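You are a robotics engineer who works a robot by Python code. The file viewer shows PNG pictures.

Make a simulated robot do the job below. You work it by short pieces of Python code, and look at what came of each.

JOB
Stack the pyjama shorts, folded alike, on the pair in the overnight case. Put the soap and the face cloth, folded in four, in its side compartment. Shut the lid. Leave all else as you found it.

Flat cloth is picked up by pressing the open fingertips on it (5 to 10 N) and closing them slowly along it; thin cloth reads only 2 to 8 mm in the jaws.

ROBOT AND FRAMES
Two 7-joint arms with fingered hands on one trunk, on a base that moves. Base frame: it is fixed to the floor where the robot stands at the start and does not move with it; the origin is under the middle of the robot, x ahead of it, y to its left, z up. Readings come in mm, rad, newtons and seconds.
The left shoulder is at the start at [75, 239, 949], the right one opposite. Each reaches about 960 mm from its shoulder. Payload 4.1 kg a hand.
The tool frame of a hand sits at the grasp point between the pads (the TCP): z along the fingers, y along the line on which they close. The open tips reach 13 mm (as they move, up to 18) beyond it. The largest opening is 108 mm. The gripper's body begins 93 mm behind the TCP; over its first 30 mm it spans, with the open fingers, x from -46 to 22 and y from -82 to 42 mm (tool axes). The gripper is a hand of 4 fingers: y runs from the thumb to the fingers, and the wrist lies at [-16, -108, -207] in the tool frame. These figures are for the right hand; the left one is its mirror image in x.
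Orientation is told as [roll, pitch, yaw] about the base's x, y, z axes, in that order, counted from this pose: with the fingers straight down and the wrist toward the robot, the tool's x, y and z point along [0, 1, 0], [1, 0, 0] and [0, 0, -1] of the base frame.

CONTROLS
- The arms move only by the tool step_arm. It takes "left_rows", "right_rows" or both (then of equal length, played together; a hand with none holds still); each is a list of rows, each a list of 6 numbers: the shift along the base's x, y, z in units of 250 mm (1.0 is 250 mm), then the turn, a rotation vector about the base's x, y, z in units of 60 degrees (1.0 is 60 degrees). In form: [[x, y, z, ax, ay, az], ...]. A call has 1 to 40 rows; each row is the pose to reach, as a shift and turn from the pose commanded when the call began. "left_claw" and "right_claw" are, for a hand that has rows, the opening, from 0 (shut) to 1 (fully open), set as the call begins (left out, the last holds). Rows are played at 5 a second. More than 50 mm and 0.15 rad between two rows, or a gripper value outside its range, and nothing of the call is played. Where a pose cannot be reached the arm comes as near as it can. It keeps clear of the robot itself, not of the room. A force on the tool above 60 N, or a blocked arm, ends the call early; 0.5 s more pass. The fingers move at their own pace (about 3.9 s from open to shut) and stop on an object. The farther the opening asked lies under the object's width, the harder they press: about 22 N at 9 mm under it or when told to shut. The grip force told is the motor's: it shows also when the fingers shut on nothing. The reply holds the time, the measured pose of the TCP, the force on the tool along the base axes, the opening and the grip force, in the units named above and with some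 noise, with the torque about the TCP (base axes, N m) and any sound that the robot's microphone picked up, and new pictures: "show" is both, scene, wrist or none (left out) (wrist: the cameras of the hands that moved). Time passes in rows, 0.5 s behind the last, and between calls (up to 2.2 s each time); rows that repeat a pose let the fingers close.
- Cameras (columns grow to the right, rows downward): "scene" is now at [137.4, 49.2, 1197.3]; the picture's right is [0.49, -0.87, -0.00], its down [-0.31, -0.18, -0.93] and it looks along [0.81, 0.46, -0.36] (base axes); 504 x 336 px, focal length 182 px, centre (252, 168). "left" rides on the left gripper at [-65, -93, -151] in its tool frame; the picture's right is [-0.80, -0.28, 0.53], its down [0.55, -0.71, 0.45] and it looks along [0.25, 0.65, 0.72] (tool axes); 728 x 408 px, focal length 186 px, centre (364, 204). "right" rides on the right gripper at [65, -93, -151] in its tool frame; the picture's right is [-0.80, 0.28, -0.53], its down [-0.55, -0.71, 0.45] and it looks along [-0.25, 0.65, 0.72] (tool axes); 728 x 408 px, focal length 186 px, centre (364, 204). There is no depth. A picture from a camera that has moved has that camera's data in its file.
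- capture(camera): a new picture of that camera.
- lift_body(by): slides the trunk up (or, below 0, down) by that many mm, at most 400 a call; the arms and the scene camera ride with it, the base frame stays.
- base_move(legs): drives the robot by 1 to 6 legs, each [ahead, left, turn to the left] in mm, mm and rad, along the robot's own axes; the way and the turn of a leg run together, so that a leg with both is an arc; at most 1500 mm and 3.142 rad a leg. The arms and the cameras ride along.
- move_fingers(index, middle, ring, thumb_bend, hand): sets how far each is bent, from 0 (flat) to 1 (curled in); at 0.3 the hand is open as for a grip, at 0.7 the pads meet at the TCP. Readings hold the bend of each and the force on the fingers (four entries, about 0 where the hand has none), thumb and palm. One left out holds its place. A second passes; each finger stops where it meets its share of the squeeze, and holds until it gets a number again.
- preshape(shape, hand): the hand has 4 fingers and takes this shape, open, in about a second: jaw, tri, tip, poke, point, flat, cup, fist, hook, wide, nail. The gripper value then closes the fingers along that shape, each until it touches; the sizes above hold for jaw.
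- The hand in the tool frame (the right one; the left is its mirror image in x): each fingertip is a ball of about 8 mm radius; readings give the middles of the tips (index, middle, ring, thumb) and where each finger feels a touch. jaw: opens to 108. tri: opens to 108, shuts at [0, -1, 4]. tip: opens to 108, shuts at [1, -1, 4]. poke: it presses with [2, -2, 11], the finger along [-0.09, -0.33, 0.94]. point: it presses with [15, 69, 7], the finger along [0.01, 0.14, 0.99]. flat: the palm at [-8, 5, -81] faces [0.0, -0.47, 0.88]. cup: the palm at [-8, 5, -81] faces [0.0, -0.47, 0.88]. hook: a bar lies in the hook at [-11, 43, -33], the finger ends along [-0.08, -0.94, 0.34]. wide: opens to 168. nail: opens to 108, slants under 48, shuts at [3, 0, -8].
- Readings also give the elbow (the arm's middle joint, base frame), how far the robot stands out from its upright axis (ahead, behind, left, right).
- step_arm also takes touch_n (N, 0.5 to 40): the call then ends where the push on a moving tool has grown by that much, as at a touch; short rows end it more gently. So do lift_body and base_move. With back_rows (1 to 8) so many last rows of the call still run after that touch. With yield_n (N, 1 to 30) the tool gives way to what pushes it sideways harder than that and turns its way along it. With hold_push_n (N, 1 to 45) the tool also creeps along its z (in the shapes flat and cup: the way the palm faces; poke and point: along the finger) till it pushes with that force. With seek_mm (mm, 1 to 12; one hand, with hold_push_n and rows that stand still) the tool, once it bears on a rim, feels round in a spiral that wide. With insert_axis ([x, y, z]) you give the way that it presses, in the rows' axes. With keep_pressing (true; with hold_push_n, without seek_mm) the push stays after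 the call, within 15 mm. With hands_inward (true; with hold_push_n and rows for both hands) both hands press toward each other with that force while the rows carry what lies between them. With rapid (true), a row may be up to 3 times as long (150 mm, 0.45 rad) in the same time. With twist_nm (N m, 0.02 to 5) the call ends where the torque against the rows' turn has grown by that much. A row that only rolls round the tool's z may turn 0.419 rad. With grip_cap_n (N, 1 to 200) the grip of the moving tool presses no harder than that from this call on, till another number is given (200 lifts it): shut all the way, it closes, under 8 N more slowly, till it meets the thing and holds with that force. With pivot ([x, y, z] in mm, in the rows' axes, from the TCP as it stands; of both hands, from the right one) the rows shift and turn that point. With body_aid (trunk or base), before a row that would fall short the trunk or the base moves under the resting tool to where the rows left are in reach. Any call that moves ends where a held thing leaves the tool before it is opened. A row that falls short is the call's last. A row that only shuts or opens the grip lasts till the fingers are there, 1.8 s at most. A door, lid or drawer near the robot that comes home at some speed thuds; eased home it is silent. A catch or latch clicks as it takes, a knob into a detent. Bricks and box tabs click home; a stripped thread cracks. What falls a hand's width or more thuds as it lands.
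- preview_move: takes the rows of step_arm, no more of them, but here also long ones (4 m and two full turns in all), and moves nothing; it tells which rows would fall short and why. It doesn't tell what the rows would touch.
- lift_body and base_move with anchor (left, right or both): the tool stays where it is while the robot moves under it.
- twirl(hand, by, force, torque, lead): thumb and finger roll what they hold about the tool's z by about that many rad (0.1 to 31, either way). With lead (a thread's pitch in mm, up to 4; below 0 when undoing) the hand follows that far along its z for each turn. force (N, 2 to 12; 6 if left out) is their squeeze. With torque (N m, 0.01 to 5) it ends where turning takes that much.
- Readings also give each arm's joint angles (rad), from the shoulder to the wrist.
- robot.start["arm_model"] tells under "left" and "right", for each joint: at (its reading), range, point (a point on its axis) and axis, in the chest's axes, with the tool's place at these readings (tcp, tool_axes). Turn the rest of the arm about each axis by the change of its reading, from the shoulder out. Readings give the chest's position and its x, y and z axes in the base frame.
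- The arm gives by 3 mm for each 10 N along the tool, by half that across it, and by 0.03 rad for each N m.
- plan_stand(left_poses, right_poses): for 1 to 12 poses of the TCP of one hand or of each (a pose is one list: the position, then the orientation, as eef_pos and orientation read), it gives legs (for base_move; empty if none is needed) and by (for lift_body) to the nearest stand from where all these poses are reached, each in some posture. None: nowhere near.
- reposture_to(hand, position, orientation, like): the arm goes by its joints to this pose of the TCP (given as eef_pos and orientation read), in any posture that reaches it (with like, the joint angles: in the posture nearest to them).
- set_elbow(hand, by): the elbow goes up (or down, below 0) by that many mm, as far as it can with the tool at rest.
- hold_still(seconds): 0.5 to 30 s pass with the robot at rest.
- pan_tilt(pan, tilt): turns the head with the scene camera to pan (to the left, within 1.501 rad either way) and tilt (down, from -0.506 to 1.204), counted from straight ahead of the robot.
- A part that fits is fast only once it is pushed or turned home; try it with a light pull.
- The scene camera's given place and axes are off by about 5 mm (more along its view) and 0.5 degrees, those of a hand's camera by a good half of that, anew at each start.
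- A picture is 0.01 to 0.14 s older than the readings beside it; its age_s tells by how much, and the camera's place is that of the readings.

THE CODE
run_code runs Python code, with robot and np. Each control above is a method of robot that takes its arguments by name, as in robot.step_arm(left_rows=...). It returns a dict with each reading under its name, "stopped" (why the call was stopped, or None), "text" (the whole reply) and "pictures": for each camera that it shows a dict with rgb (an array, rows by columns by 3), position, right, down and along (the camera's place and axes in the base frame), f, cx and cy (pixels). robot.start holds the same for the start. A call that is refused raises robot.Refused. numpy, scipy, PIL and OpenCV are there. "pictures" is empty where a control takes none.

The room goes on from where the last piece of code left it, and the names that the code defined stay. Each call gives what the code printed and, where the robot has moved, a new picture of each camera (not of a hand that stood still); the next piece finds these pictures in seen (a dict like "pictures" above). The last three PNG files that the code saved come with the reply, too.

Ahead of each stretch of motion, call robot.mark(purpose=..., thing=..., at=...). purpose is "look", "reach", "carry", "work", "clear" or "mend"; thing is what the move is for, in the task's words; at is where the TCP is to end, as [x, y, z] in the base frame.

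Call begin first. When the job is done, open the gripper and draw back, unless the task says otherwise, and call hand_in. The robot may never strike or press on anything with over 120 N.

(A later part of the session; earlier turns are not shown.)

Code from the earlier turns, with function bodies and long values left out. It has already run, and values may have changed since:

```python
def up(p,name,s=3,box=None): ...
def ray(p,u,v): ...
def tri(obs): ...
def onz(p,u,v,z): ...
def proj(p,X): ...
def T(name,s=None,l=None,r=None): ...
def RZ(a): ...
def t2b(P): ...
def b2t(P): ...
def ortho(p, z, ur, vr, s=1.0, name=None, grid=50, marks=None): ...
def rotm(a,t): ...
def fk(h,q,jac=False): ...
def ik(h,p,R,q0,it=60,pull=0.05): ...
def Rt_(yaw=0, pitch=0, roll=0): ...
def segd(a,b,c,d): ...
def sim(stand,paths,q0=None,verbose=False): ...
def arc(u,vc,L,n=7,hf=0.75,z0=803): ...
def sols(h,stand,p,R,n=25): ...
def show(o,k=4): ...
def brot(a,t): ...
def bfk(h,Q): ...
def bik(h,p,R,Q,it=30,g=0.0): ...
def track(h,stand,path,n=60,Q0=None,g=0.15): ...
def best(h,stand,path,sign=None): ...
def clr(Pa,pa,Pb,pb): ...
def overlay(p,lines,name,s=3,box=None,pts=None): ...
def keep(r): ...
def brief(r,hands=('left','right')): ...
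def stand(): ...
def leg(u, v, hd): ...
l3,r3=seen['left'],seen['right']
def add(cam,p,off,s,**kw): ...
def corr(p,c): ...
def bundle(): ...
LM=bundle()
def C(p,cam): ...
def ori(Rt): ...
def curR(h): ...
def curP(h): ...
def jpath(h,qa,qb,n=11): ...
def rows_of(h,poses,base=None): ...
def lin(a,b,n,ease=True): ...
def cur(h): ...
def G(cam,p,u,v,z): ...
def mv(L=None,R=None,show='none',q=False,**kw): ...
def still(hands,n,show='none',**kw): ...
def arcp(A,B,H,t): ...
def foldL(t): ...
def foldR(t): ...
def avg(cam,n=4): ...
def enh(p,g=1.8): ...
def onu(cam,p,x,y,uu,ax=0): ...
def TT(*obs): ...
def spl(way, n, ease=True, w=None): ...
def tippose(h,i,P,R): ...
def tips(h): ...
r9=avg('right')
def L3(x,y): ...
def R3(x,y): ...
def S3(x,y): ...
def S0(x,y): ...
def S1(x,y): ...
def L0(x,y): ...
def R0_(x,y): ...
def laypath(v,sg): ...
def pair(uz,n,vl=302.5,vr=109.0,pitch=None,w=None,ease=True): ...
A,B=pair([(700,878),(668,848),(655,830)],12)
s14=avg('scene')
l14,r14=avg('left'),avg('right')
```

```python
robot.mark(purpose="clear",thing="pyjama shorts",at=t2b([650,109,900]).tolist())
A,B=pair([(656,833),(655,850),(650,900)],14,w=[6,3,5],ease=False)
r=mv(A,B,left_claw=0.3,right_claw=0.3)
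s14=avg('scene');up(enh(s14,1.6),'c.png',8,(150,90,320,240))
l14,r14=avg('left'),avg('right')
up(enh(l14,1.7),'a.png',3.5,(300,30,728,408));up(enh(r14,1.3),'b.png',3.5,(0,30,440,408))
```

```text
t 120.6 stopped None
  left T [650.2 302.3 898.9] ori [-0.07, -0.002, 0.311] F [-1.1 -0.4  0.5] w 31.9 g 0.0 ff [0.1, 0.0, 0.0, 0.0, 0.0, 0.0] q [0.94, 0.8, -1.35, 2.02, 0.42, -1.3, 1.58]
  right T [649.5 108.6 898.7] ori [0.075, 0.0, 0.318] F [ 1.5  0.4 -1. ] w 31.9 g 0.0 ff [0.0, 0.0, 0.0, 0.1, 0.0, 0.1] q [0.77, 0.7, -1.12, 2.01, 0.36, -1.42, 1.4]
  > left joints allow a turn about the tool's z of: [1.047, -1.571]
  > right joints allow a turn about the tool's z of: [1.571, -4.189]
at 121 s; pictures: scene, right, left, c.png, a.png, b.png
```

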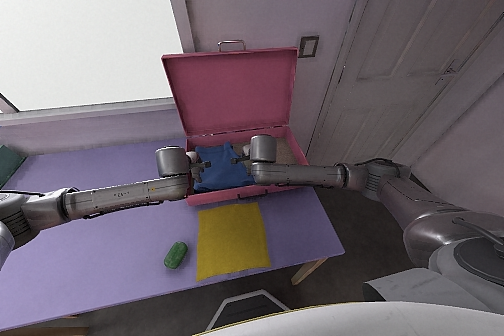

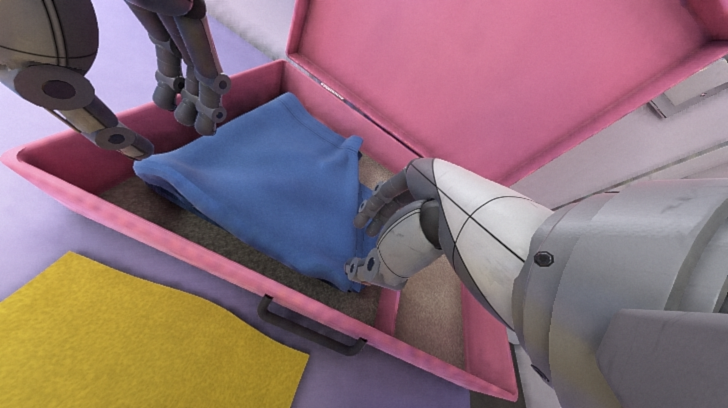

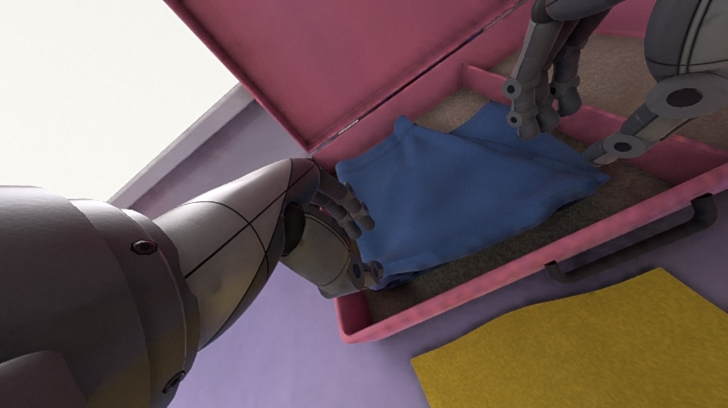

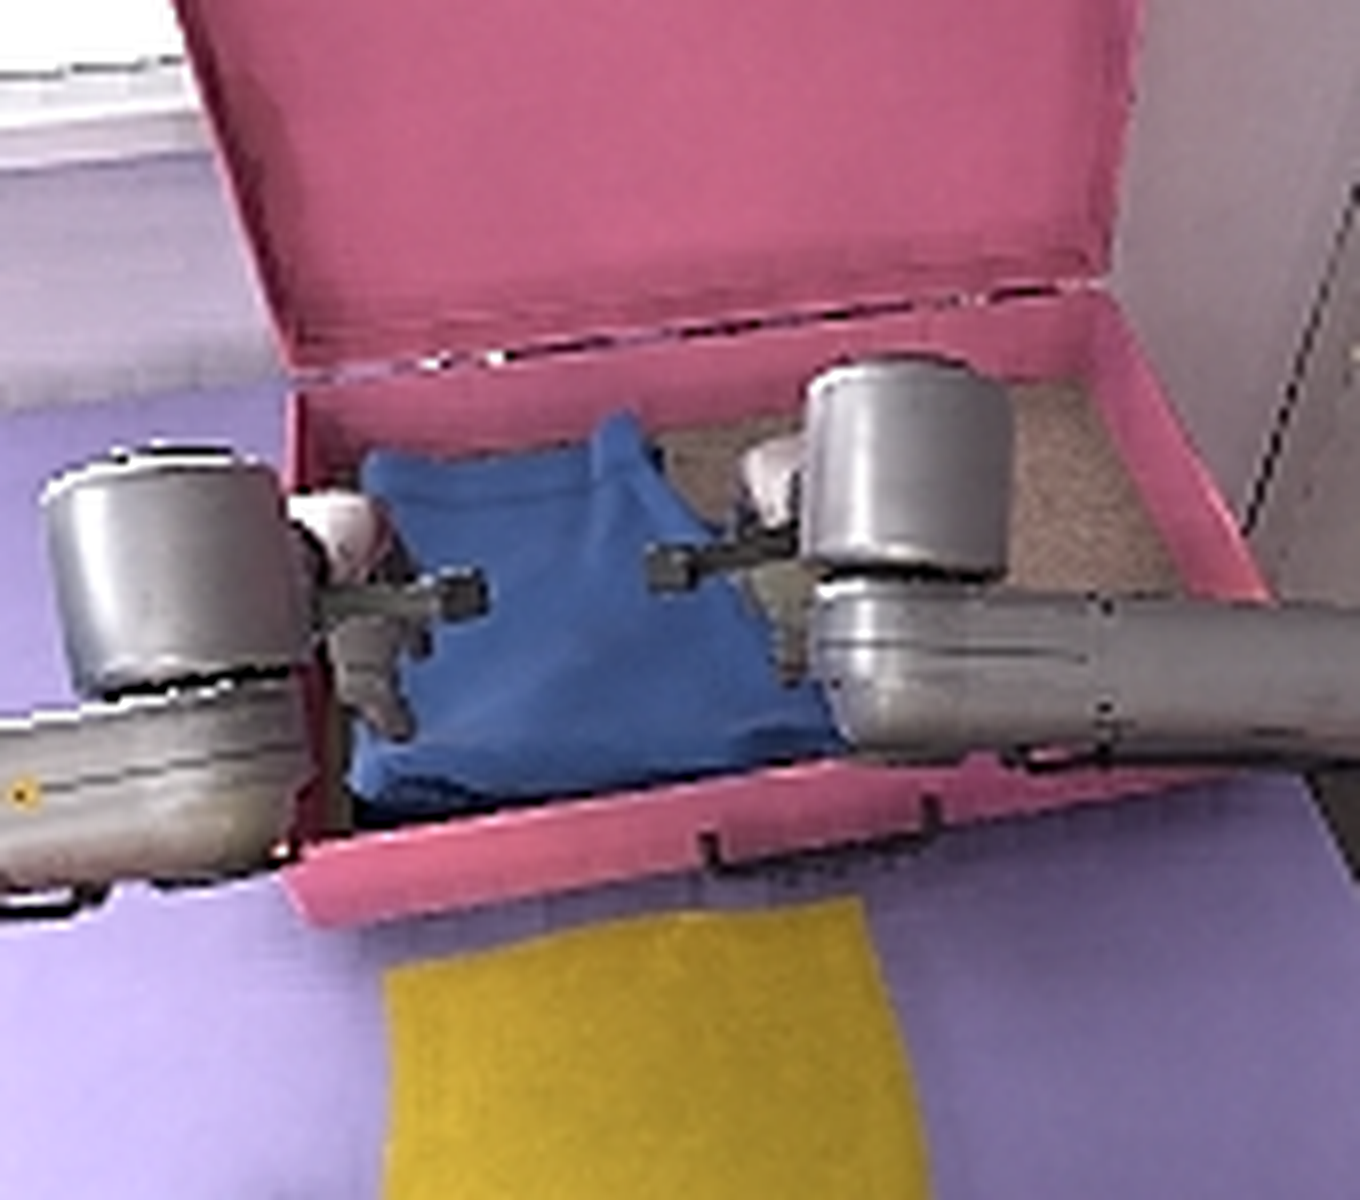

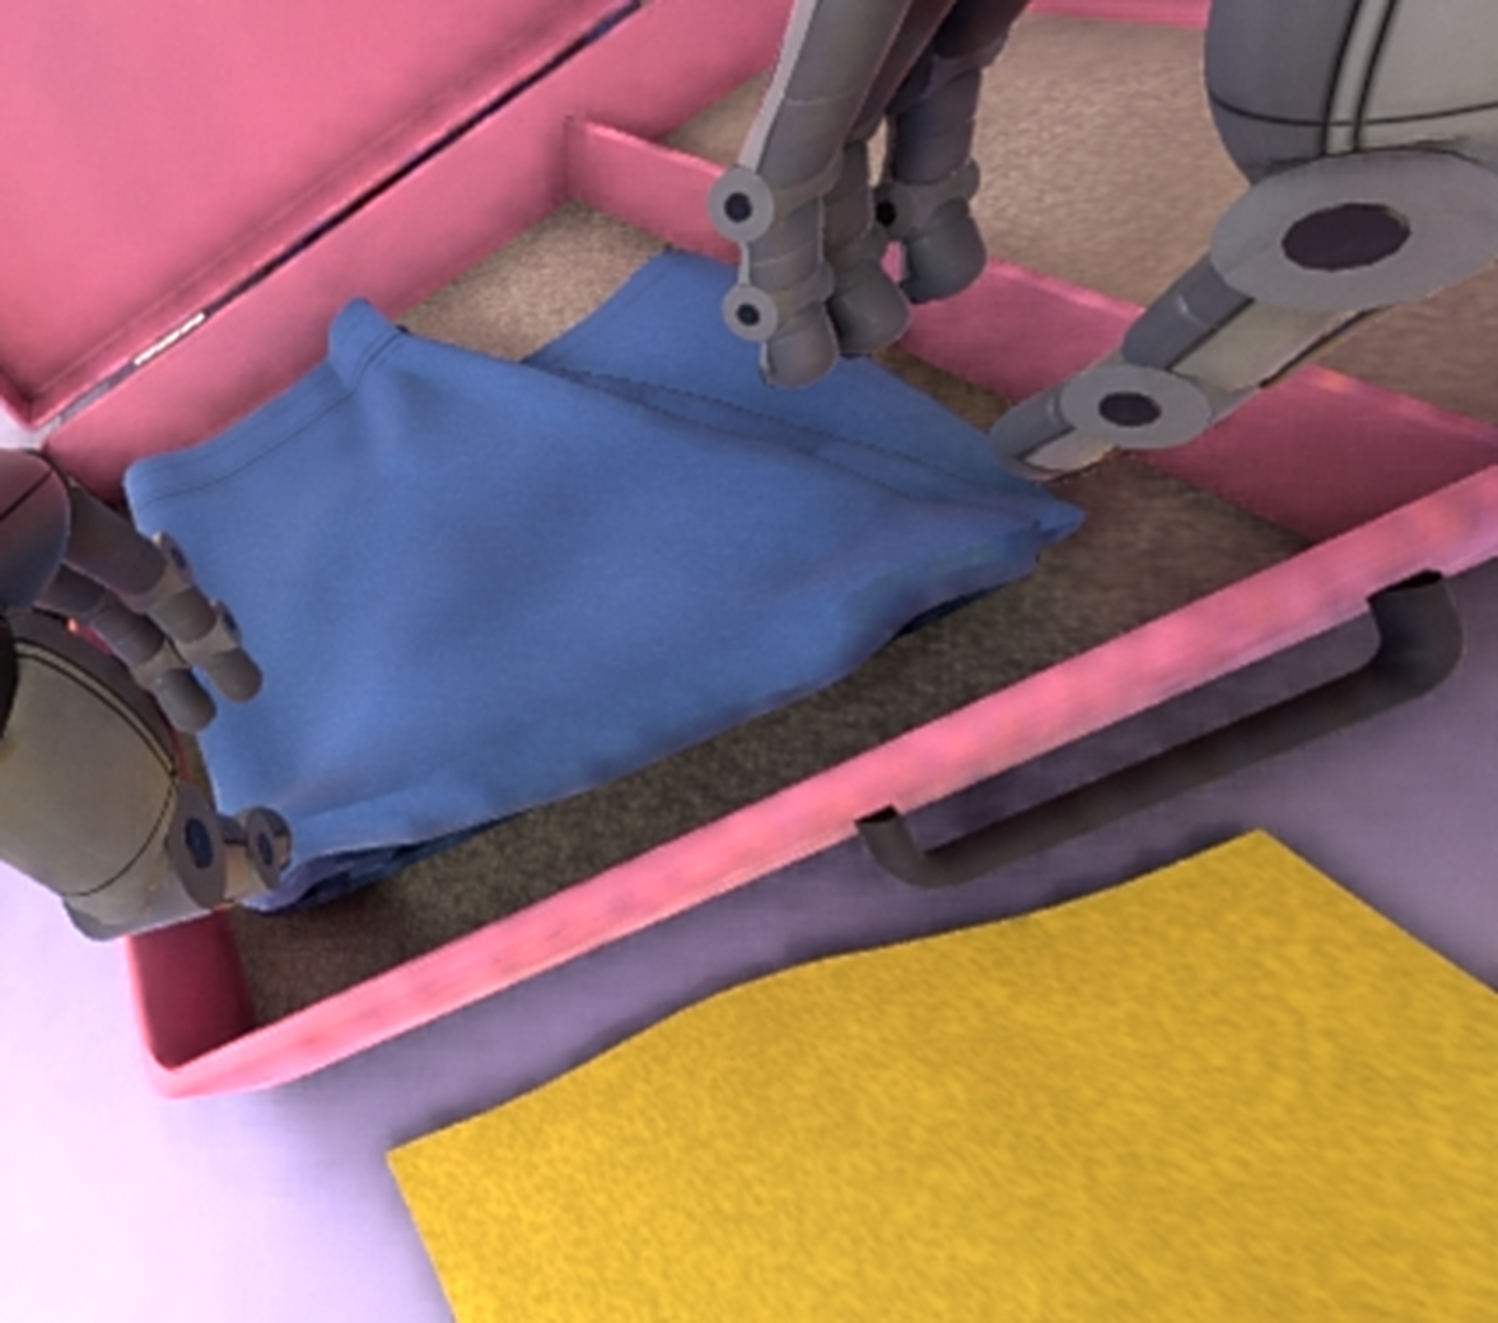

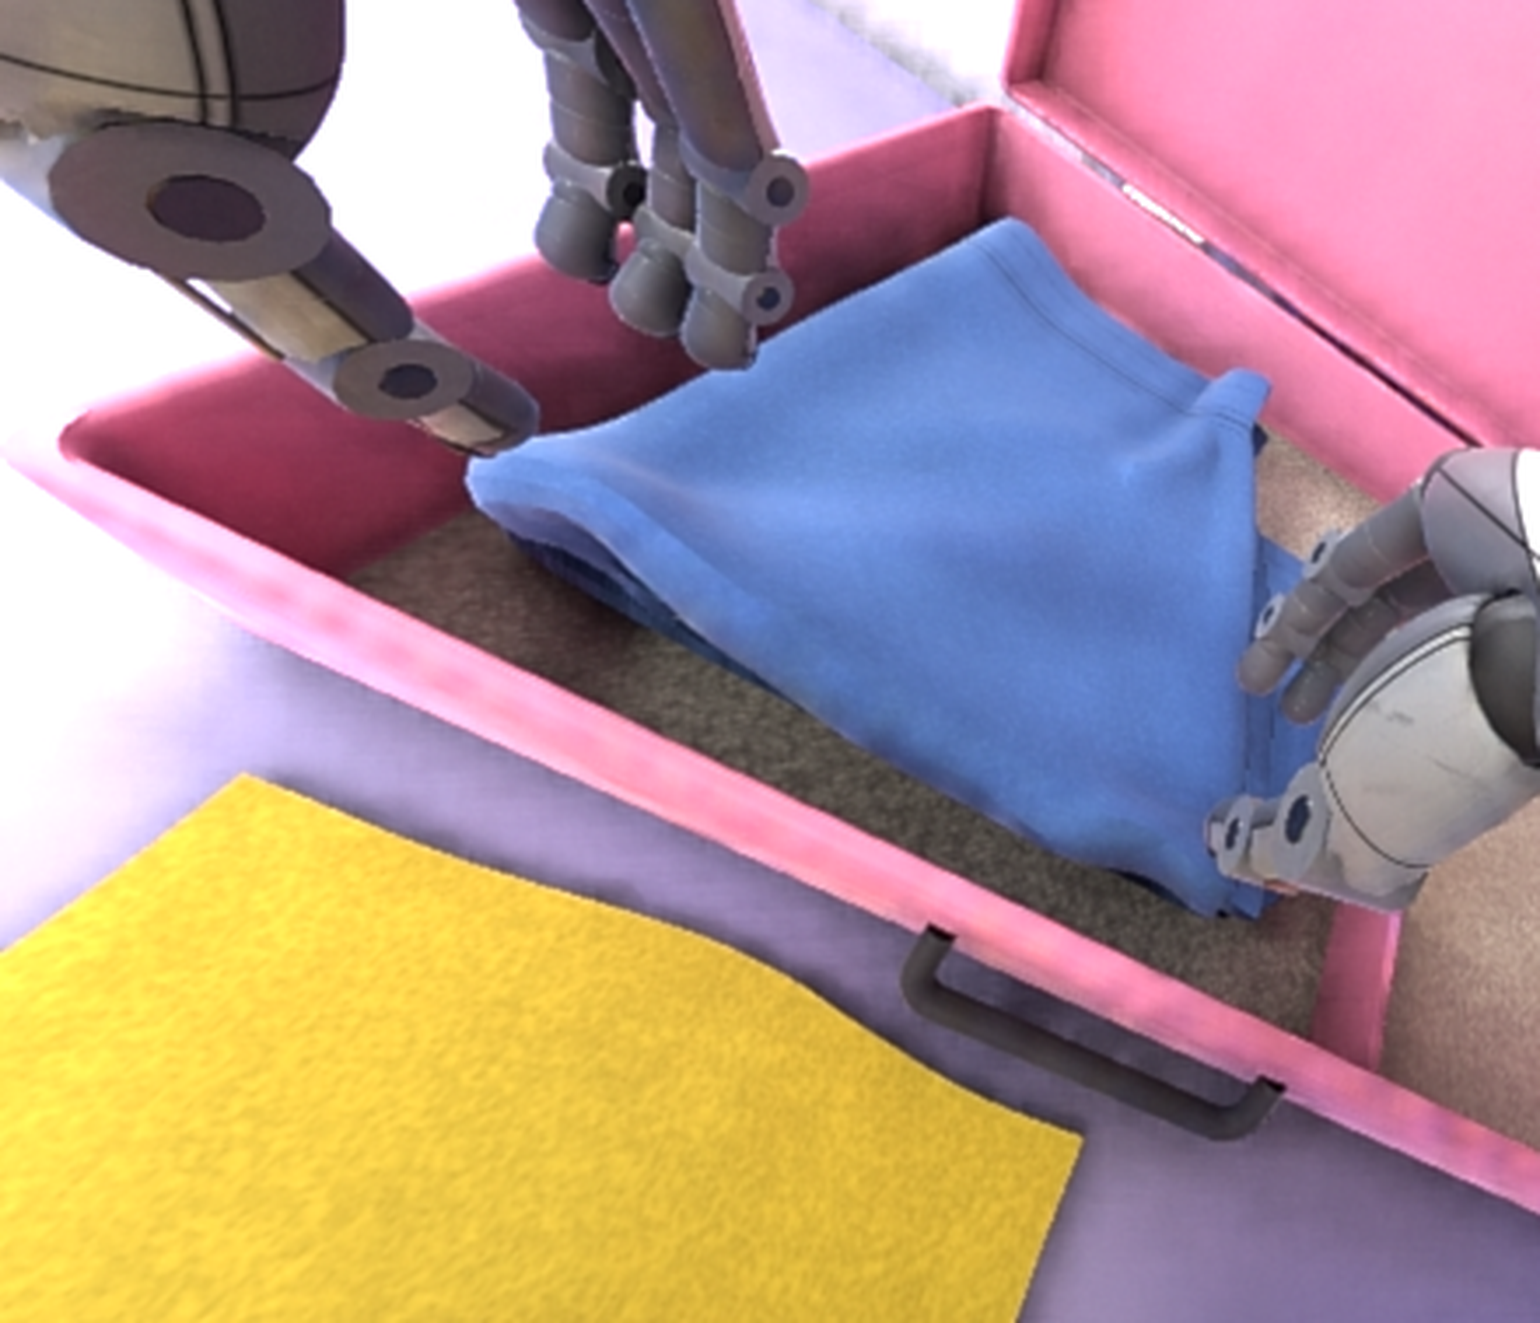

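```python
print('FL top',TT(('right',r14,472/3.5,30+470/3.5),('scene',s14,150+354/8,90+765/8)))
print('FR',TT(('right',r14,1258/3.5,30+915/3.5),('left',l14,300+1084/3.5,30+515/3.5)))
print('waist L',TT(('right',r14,1012/3.5,30+220/3.5),('scene',s14,150+372/8,90+452/8)))
print('waist bump',TT(('right',r14,1245/3.5,30+372/3.5),('left',l14,300+355/3.5,30+300/3.5),('scene',s14,150+620/8,90+410/8)))
print('leg corner',G('left',l14,300+668/3.5,30+250/3.5,808))
print('cA',TT(('right',r14,245/3.5,30+772/3.5),('left',l14,300+387/3.5,30+1157/3.5),('scene',s14,150+384/8,90+968/8)))
print('cB',TT(('right',r14,1084/3.5,30+1138/3.5),('left',l14,300+1259/3.5,30+829/3.5),('scene',s14,150+862/8,90+899/8)))
print('handle',TT(('right',r14,1210/3.5,30+1125/3.5),('left',l14,300+1420/3.5,30+690/3.5)),TT(('right',r14,925/3.5,30+1000/3.5),('left',l14,300+925/3.5,30+870/3.5)))
ortho(enh(C(s14,'scene'),1.3),798,(280,600),(40,500),3,'o1.png',grid=20)
ortho(C(r9,'right'),800,(320,500),(310,490),5,'o2.png',grid=20)
ortho(C(r3,'right'),800,(320,500),(310,490),5,'o3.png',grid=20)
```

```text
FL top (array([638.4, 328.6, 852.8]), [5.7, 5.7])
FR (array([639.2,  52.6, 799.2]), [0.7, 0.7])
waist L (array([909.5, 327.7, 827.6]), [1.6, 1.6])
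waist bump (array([907.4, 170.3, 835.4]), [5.3, 1.1, 4.9])
leg corner [830.6  41.5 808. ]
cA (array([560.5, 333. , 789.6]), [2.6, 4.0, 1.6])
cB (array([556.9,  82.9, 776.6]), [2.1, 3.1, 2.1])
handle (array([570.9,  42.1, 786.8]), [1.0, 1.0]) (array([574.4, 150.5, 771.7]), [0.6, 0.6])
at 121 s; pictures: o1.png, o2.png, o3.png
```

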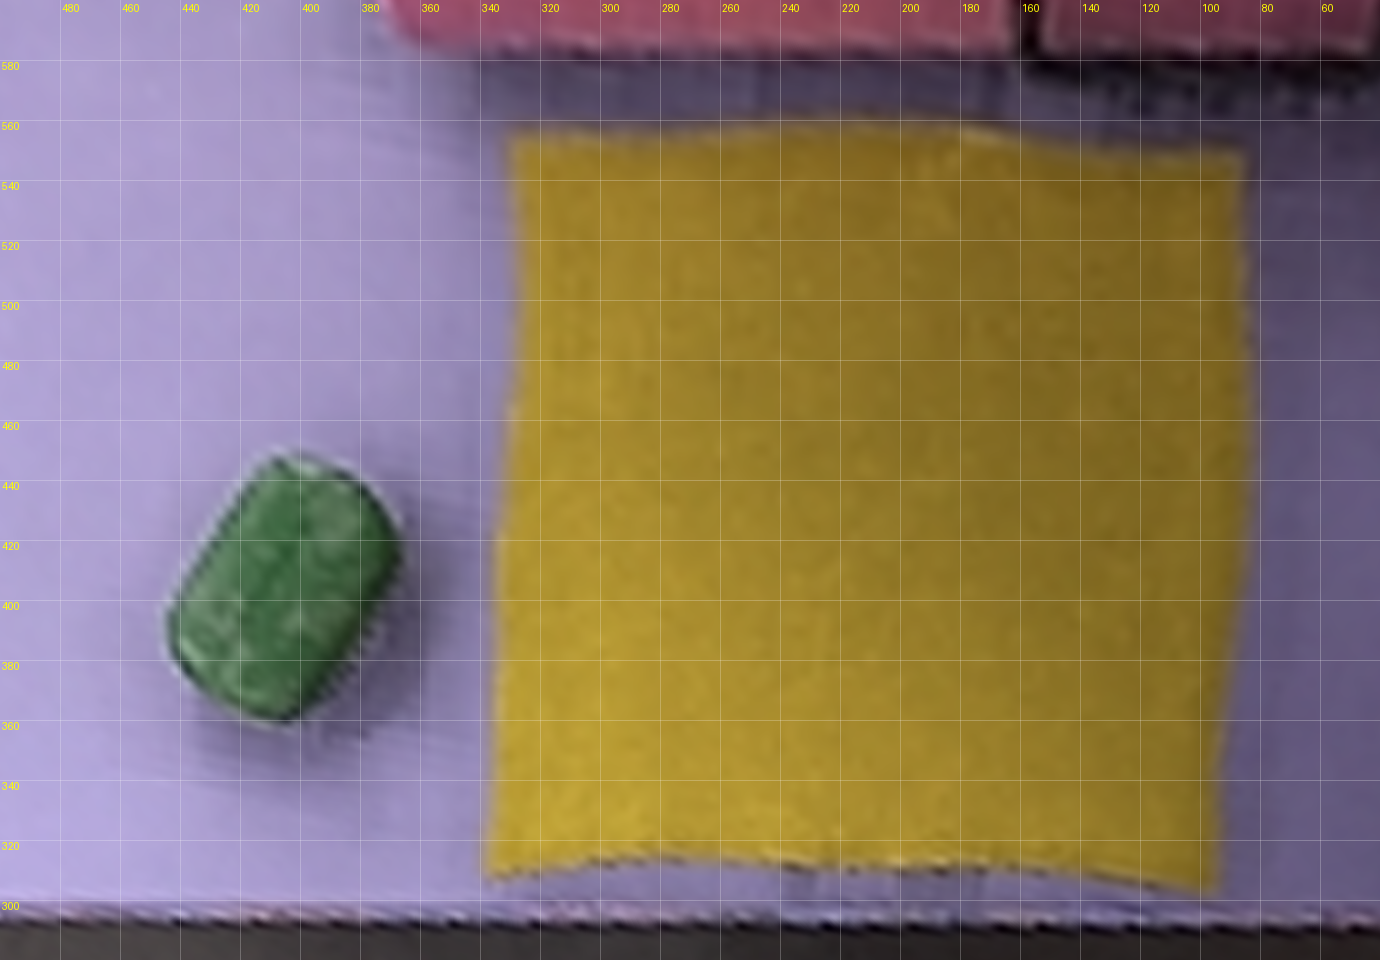

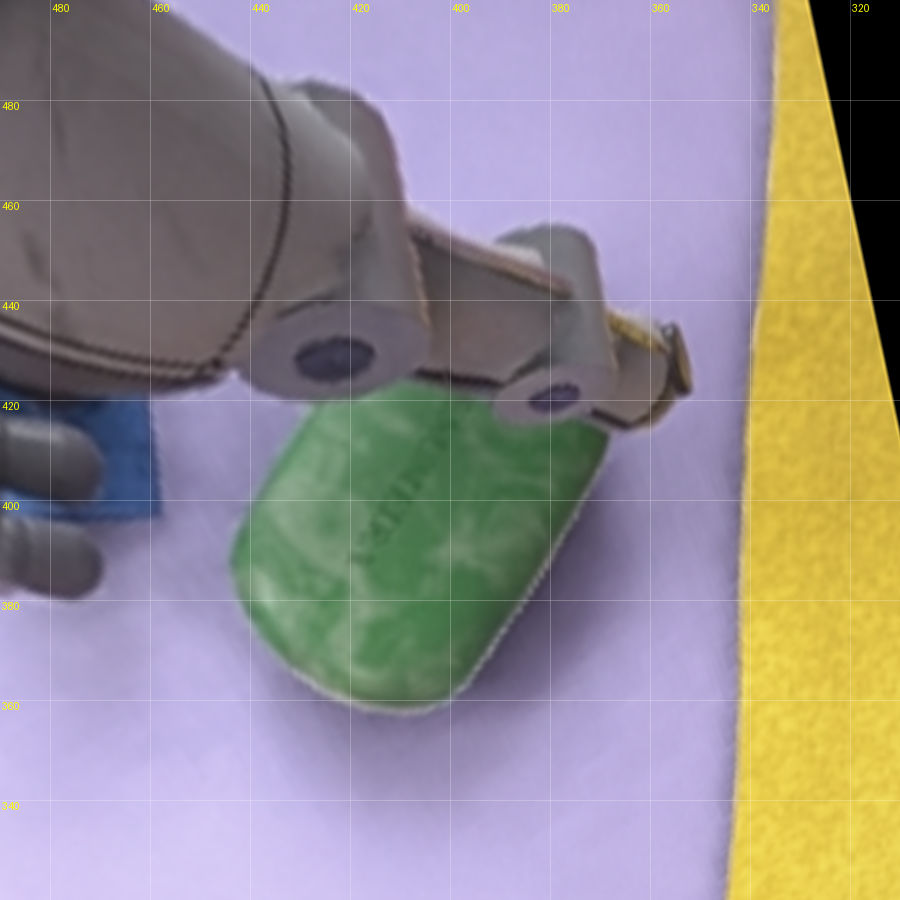

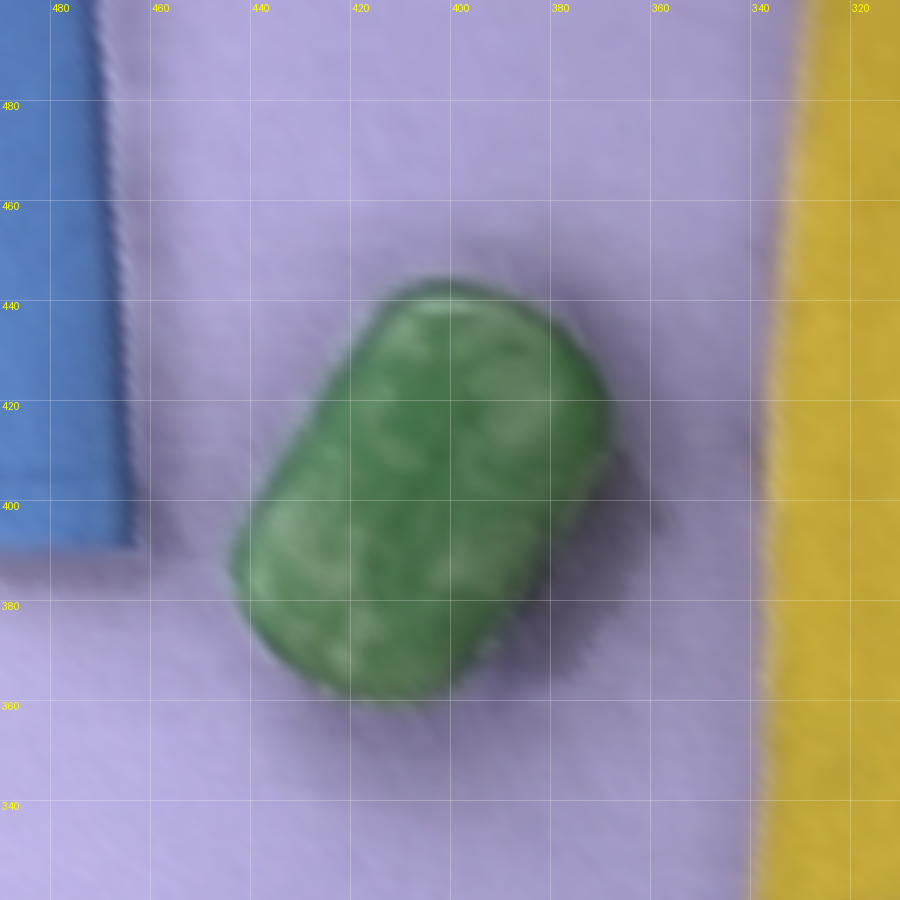

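```python
robot.mark(purpose="work",thing="pyjama shorts, pat the corner flat",at=t2b([654,310,829]).tolist())
RL=Rt_(0,0,0)
A=spl([cur('left'),([664,309,872],RL),([656,310,838],RL),([654,310,829],RL)],13,w=[7,4,2],ease=False)
r=mv(A+[A[-1]],None,left_claw=0)
robot.mark(purpose="clear",thing="pyjama shorts",at=t2b([600,560,950]).tolist())
A=spl([cur('left'),([654,310,890],RL),([640,370,935],RL),([600,560,950],RL)],14,w=[4,3,7])
r=mv(A,None,left_claw=0.45)
s15=avg('scene');r15=avg('right')
up(enh(r15,1.3),'b.png',3.5,(0,30,440,408));up(enh(s15,1.6),'c.png',8,(150,90,320,240))
```

```text
t 123.9 stopped None
  left T [653.9 309.8 830.2] ori [0.0, 0.002, 0.316] F [ 0.7 -0.4  3.9] w 0.0 g 22.1 ff [0.0, 0.1, 0.0, 0.0, 0.0, 0.1] q [0.88, 0.73, -1.42, 1.87, 0.32, -1.25, 1.57]
  > left joints allow a turn about the tool's z of: [1.222, -1.222]
t 127.8 stopped None
  left T [599.9 560.4 949.1] ori [-0.002, 0.002, 0.318] F [ 0.2 -1.2  0.6] w 47.4 g 0.1 ff [0.0, 0.0, 0.0, 0.1, 0.1, 0.0] q [0.78, 1.46, -1.25, 2.22, 0.54, -0.91, 1.37]
  > left joints allow a turn about the tool's z of: [0.698, -1.745]
at 128 s; pictures: scene, left, b.png, c.png
```

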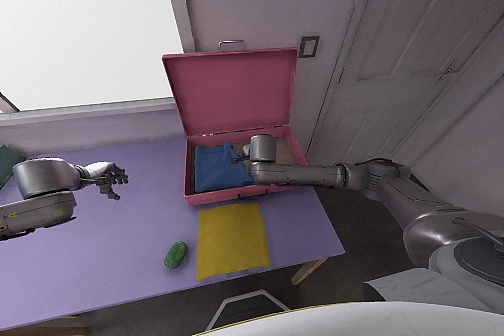

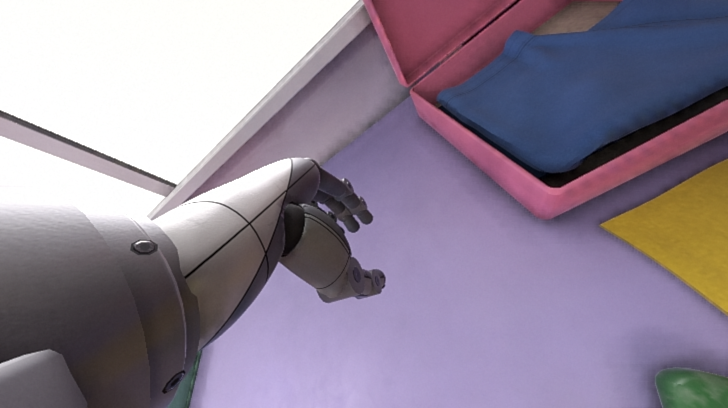

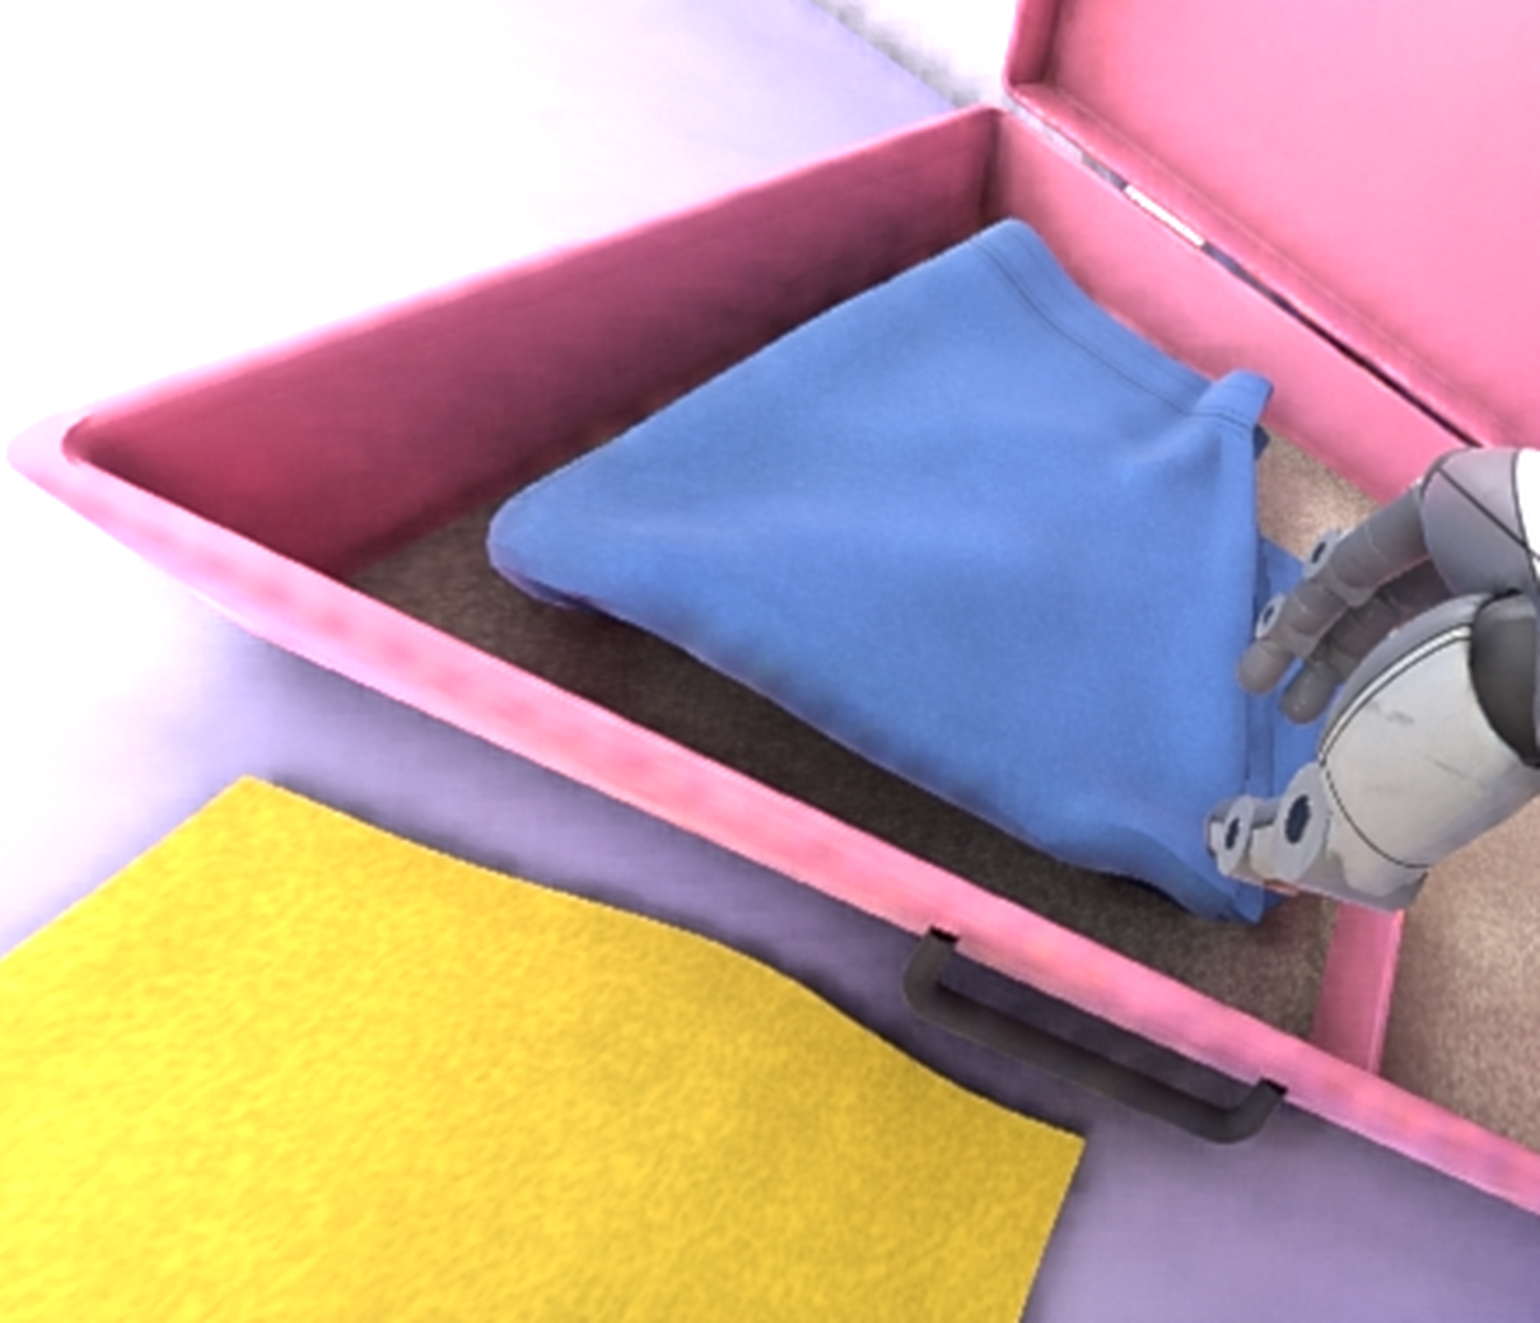

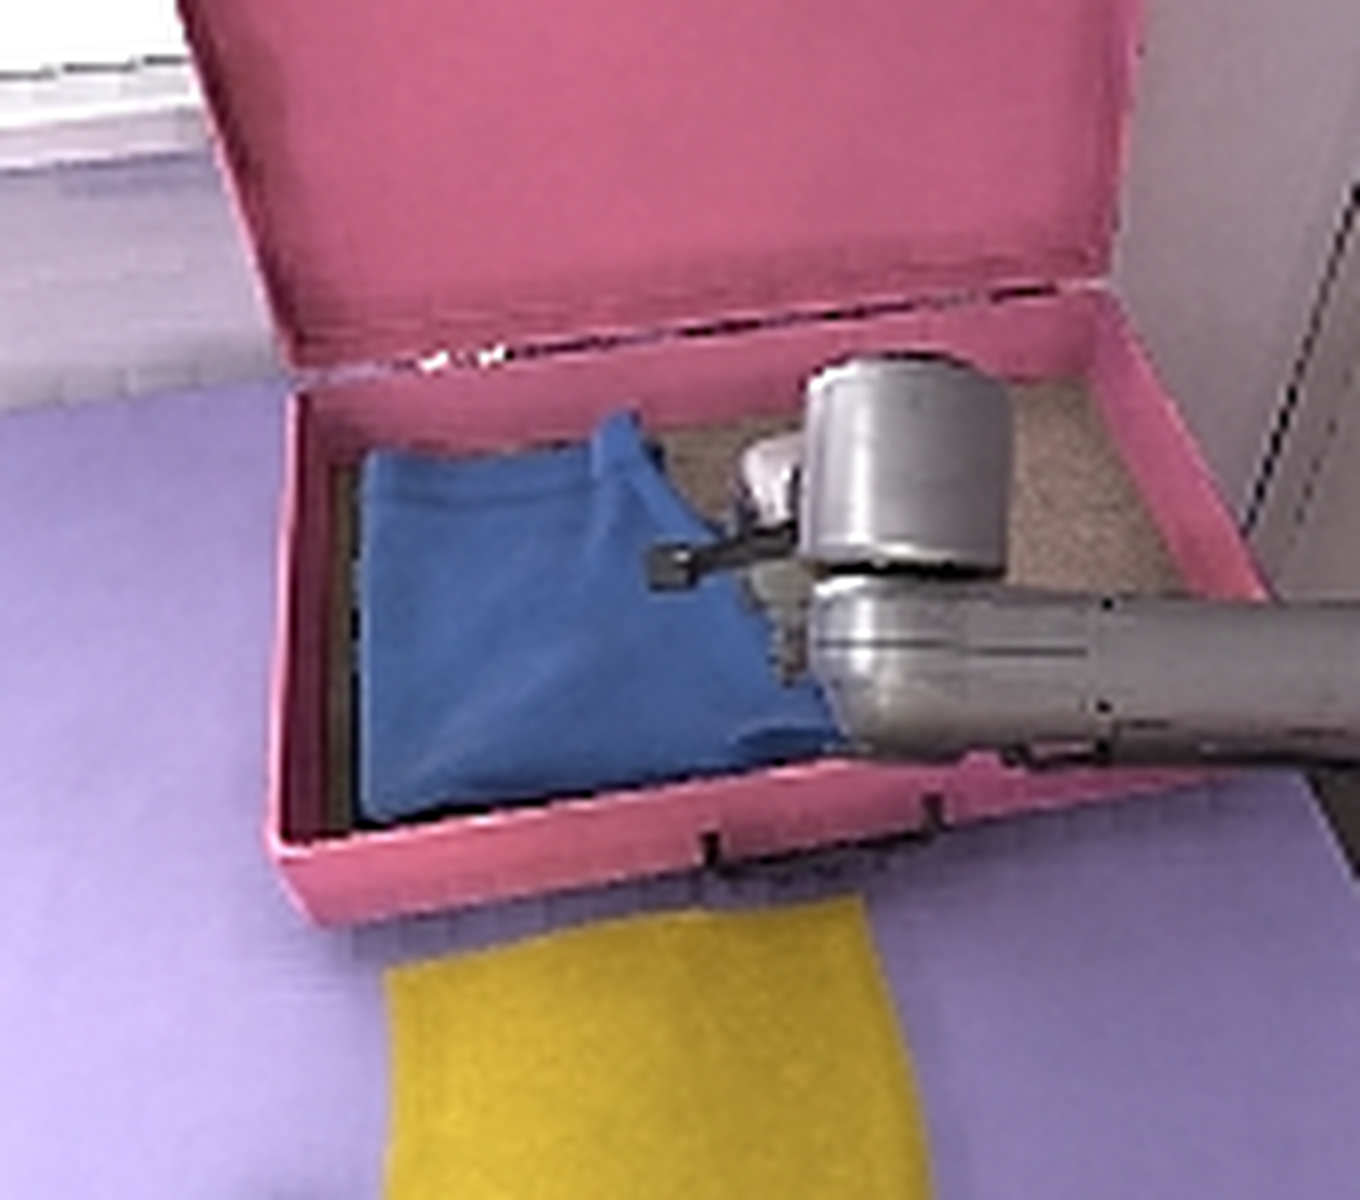

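```python
RS=Rt_(59);PS=np.array([402,406,798.])-RS@np.array([-7,0,0])
robot.mark(purpose="reach",thing="soap",at=t2b(PS).tolist())
B=spl([cur('right'),([560,220,915],Rt_(22,0,2)),(PS+[15,-20,85],Rt_(55)),(PS+[0,0,45],RS)],19)
pv=robot.preview_move(right_rows=rows_of('right',B+[(PS,RS)]))['text'];print(pv)
if pv.startswith('every row'): r=mv(None,B,right_claw=0.8)
r16=avg('right');ortho(C(r16,'right'),798,(320,500),(310,490),5,'o2.png',grid=20,marks=tips('right'))
```

```text
every row is in reach
right fingertips at the last pose, as now bent (base frame): [[248.0, 536.0, 794.0], [266.0, 532.0, 794.0], [282.0, 529.0, 798.0], [247.0, 486.0, 795.0]]
t 132.6 stopped None
  right T [396.3 408.3 843.2] ori [-0.002, -0.003, 1.344] F [-0.5 -0.2  1.1] w 87.7 g 0.0 ff [0.0, 0.0, 0.1, 0.0, 0.1, 0.1] q [0.88, 0.17, -1.59, 1.97, 0.27, -1.25, 1.04]
  > right joints allow a turn about the tool's z of: [1.047, -1.047]
Traceback (most recent call last):
  File "code54", line 7, in <module>
    r16=avg('right');ortho(C(r16,'right'),798,(320,500),(310,490),5,'o2.png',grid=20,marks=tips('right'))
                     ~~~~~^^^^^^^^^^^^^^^^^^^^^^^^^^^^^^^^^^^^^^^^^^^^^^^^^^^^^^^^^^^^^^^^^^^^^^^^^^^^^^^
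  File "code4", line 23, in ortho
    for m in (marks or []):
              ^^^^^^^^^^^
ValueError: The truth value of an array with more than one element is ambiguous. Use a.any() or a.all()
at 133 s; pictures: scene, right
```

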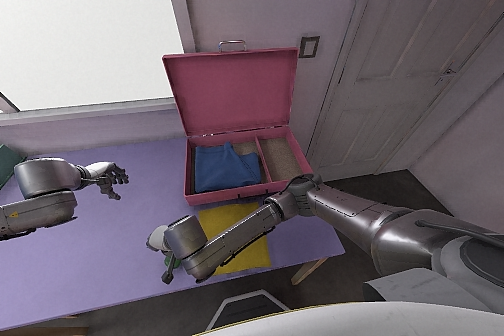

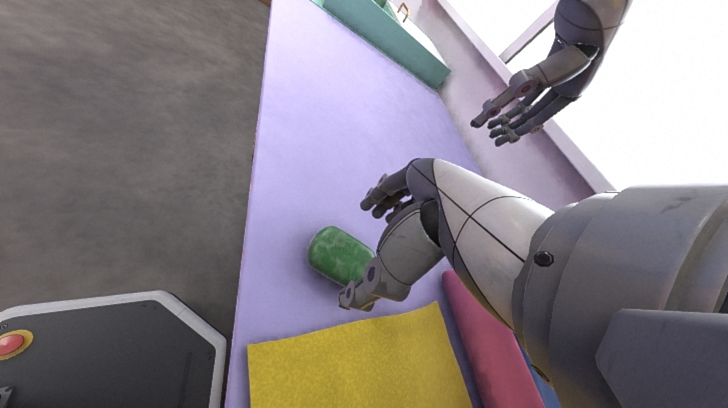

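```python
ortho(C(r16,'right'),798,(320,500),(310,490),5,'o2.png',grid=20,marks=list(tips('right')))
s16=avg('scene');ortho(enh(C(s16,'scene'),1.5),812,(560,980),(-200,400),2.3,'o1.png',marks=[LM[k] for k in('mwL','mwR','ml1','ml2','mfR','mfL')])
```

```text
at 133 s; pictures: o2.png, o1.png
```

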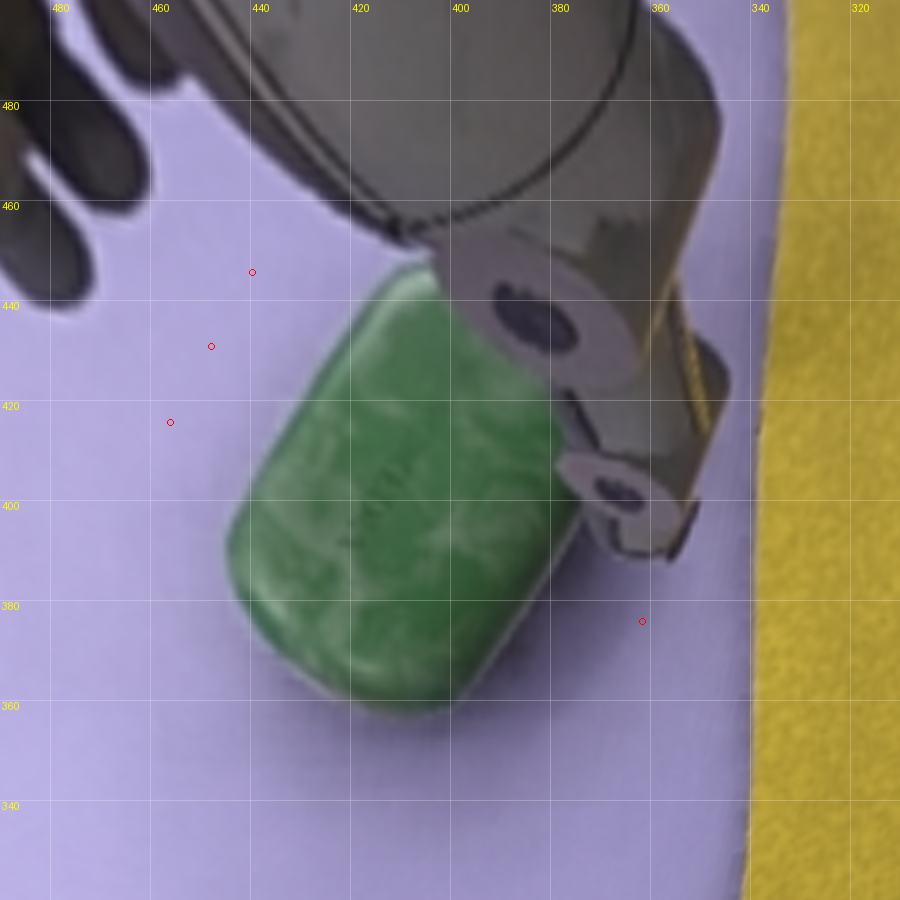

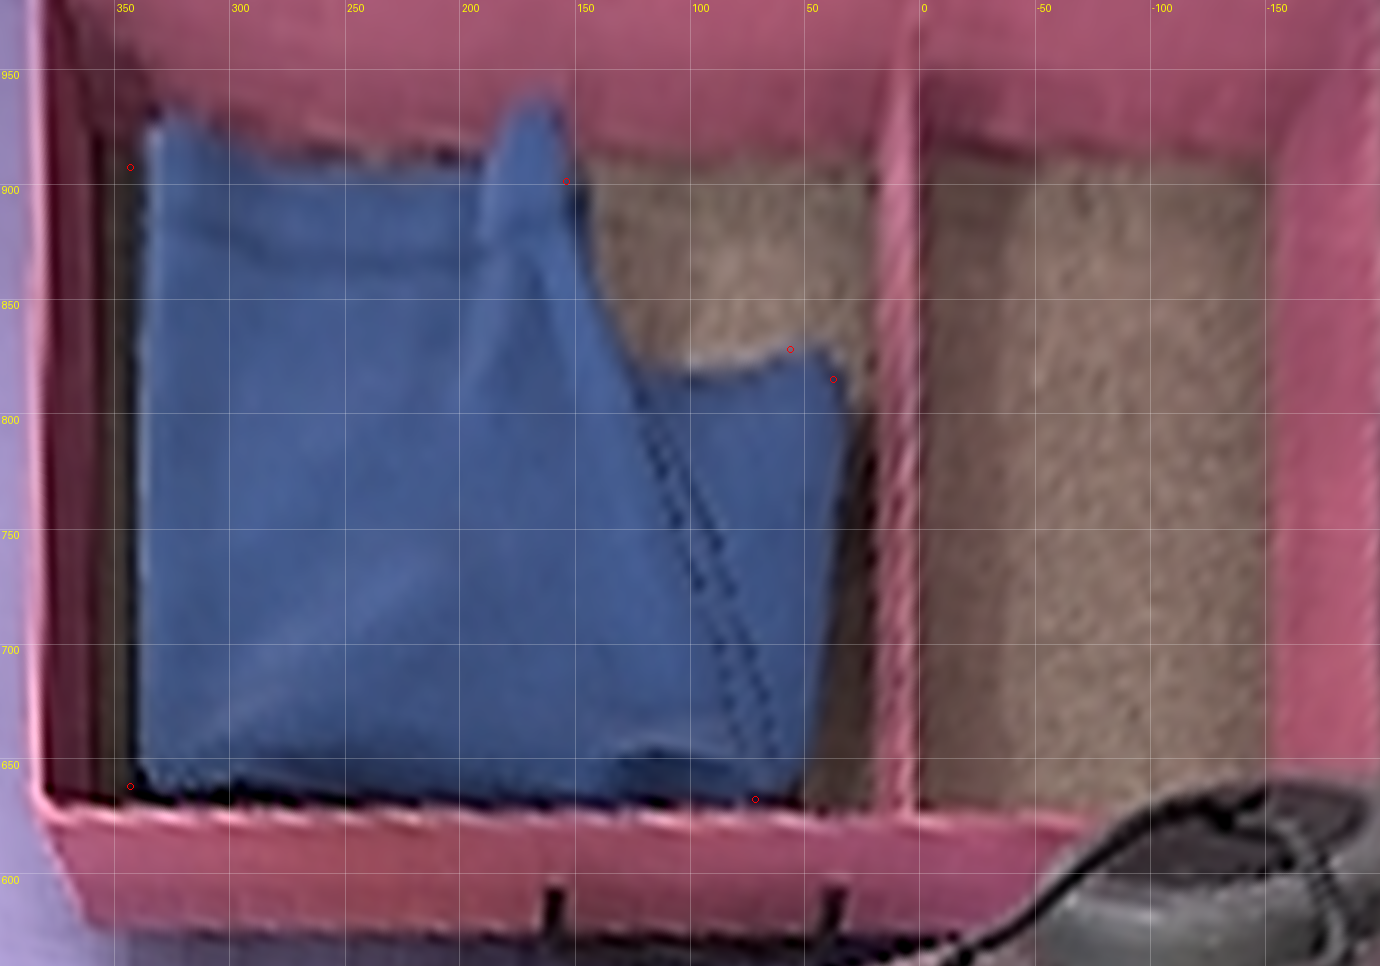

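```python
r=mv(None,lin(cur('right'),(PS,RS),5))
r=still(['right'],8,right_claw=0.3,grip_cap_n=15)
print(tips('right'))
```

```text
t 134.0 stopped None
  right T [396.1 409.4 797. ] ori [-0.002, 0.0, 1.344] F [ 0.7 -0.1  0.8] w 87.7 g 0.0 ff [0.1, 0.0, 0.1, 0.0, 0.1, 0.0] q [0.83, 0.16, -1.64, 1.86, 0.21, -1.16, 1.04]
  > right joints allow a turn about the tool's z of: [1.047, -1.047]
t 137.1 stopped None
  right T [396.1 409.4 797.1] ori [-0.002, 0.0, 1.344] F [ 0.7 -0.2  0.8] w 48.4 g 15.3 ff [7.3, 5.1, 1.8, 0.1, 14.3, 0.0] q [0.83, 0.16, -1.64, 1.87, 0.21, -1.16, 1.04]
  > right joints allow a turn about the tool's z of: [1.047, -1.047]
[[404.9 440.3 793.3]
 [420.3 430.9 792.7]
 [435.6 420.7 797.3]
 [381.2 377.9 794.2]]
at 137 s; pictures: scene, right
```

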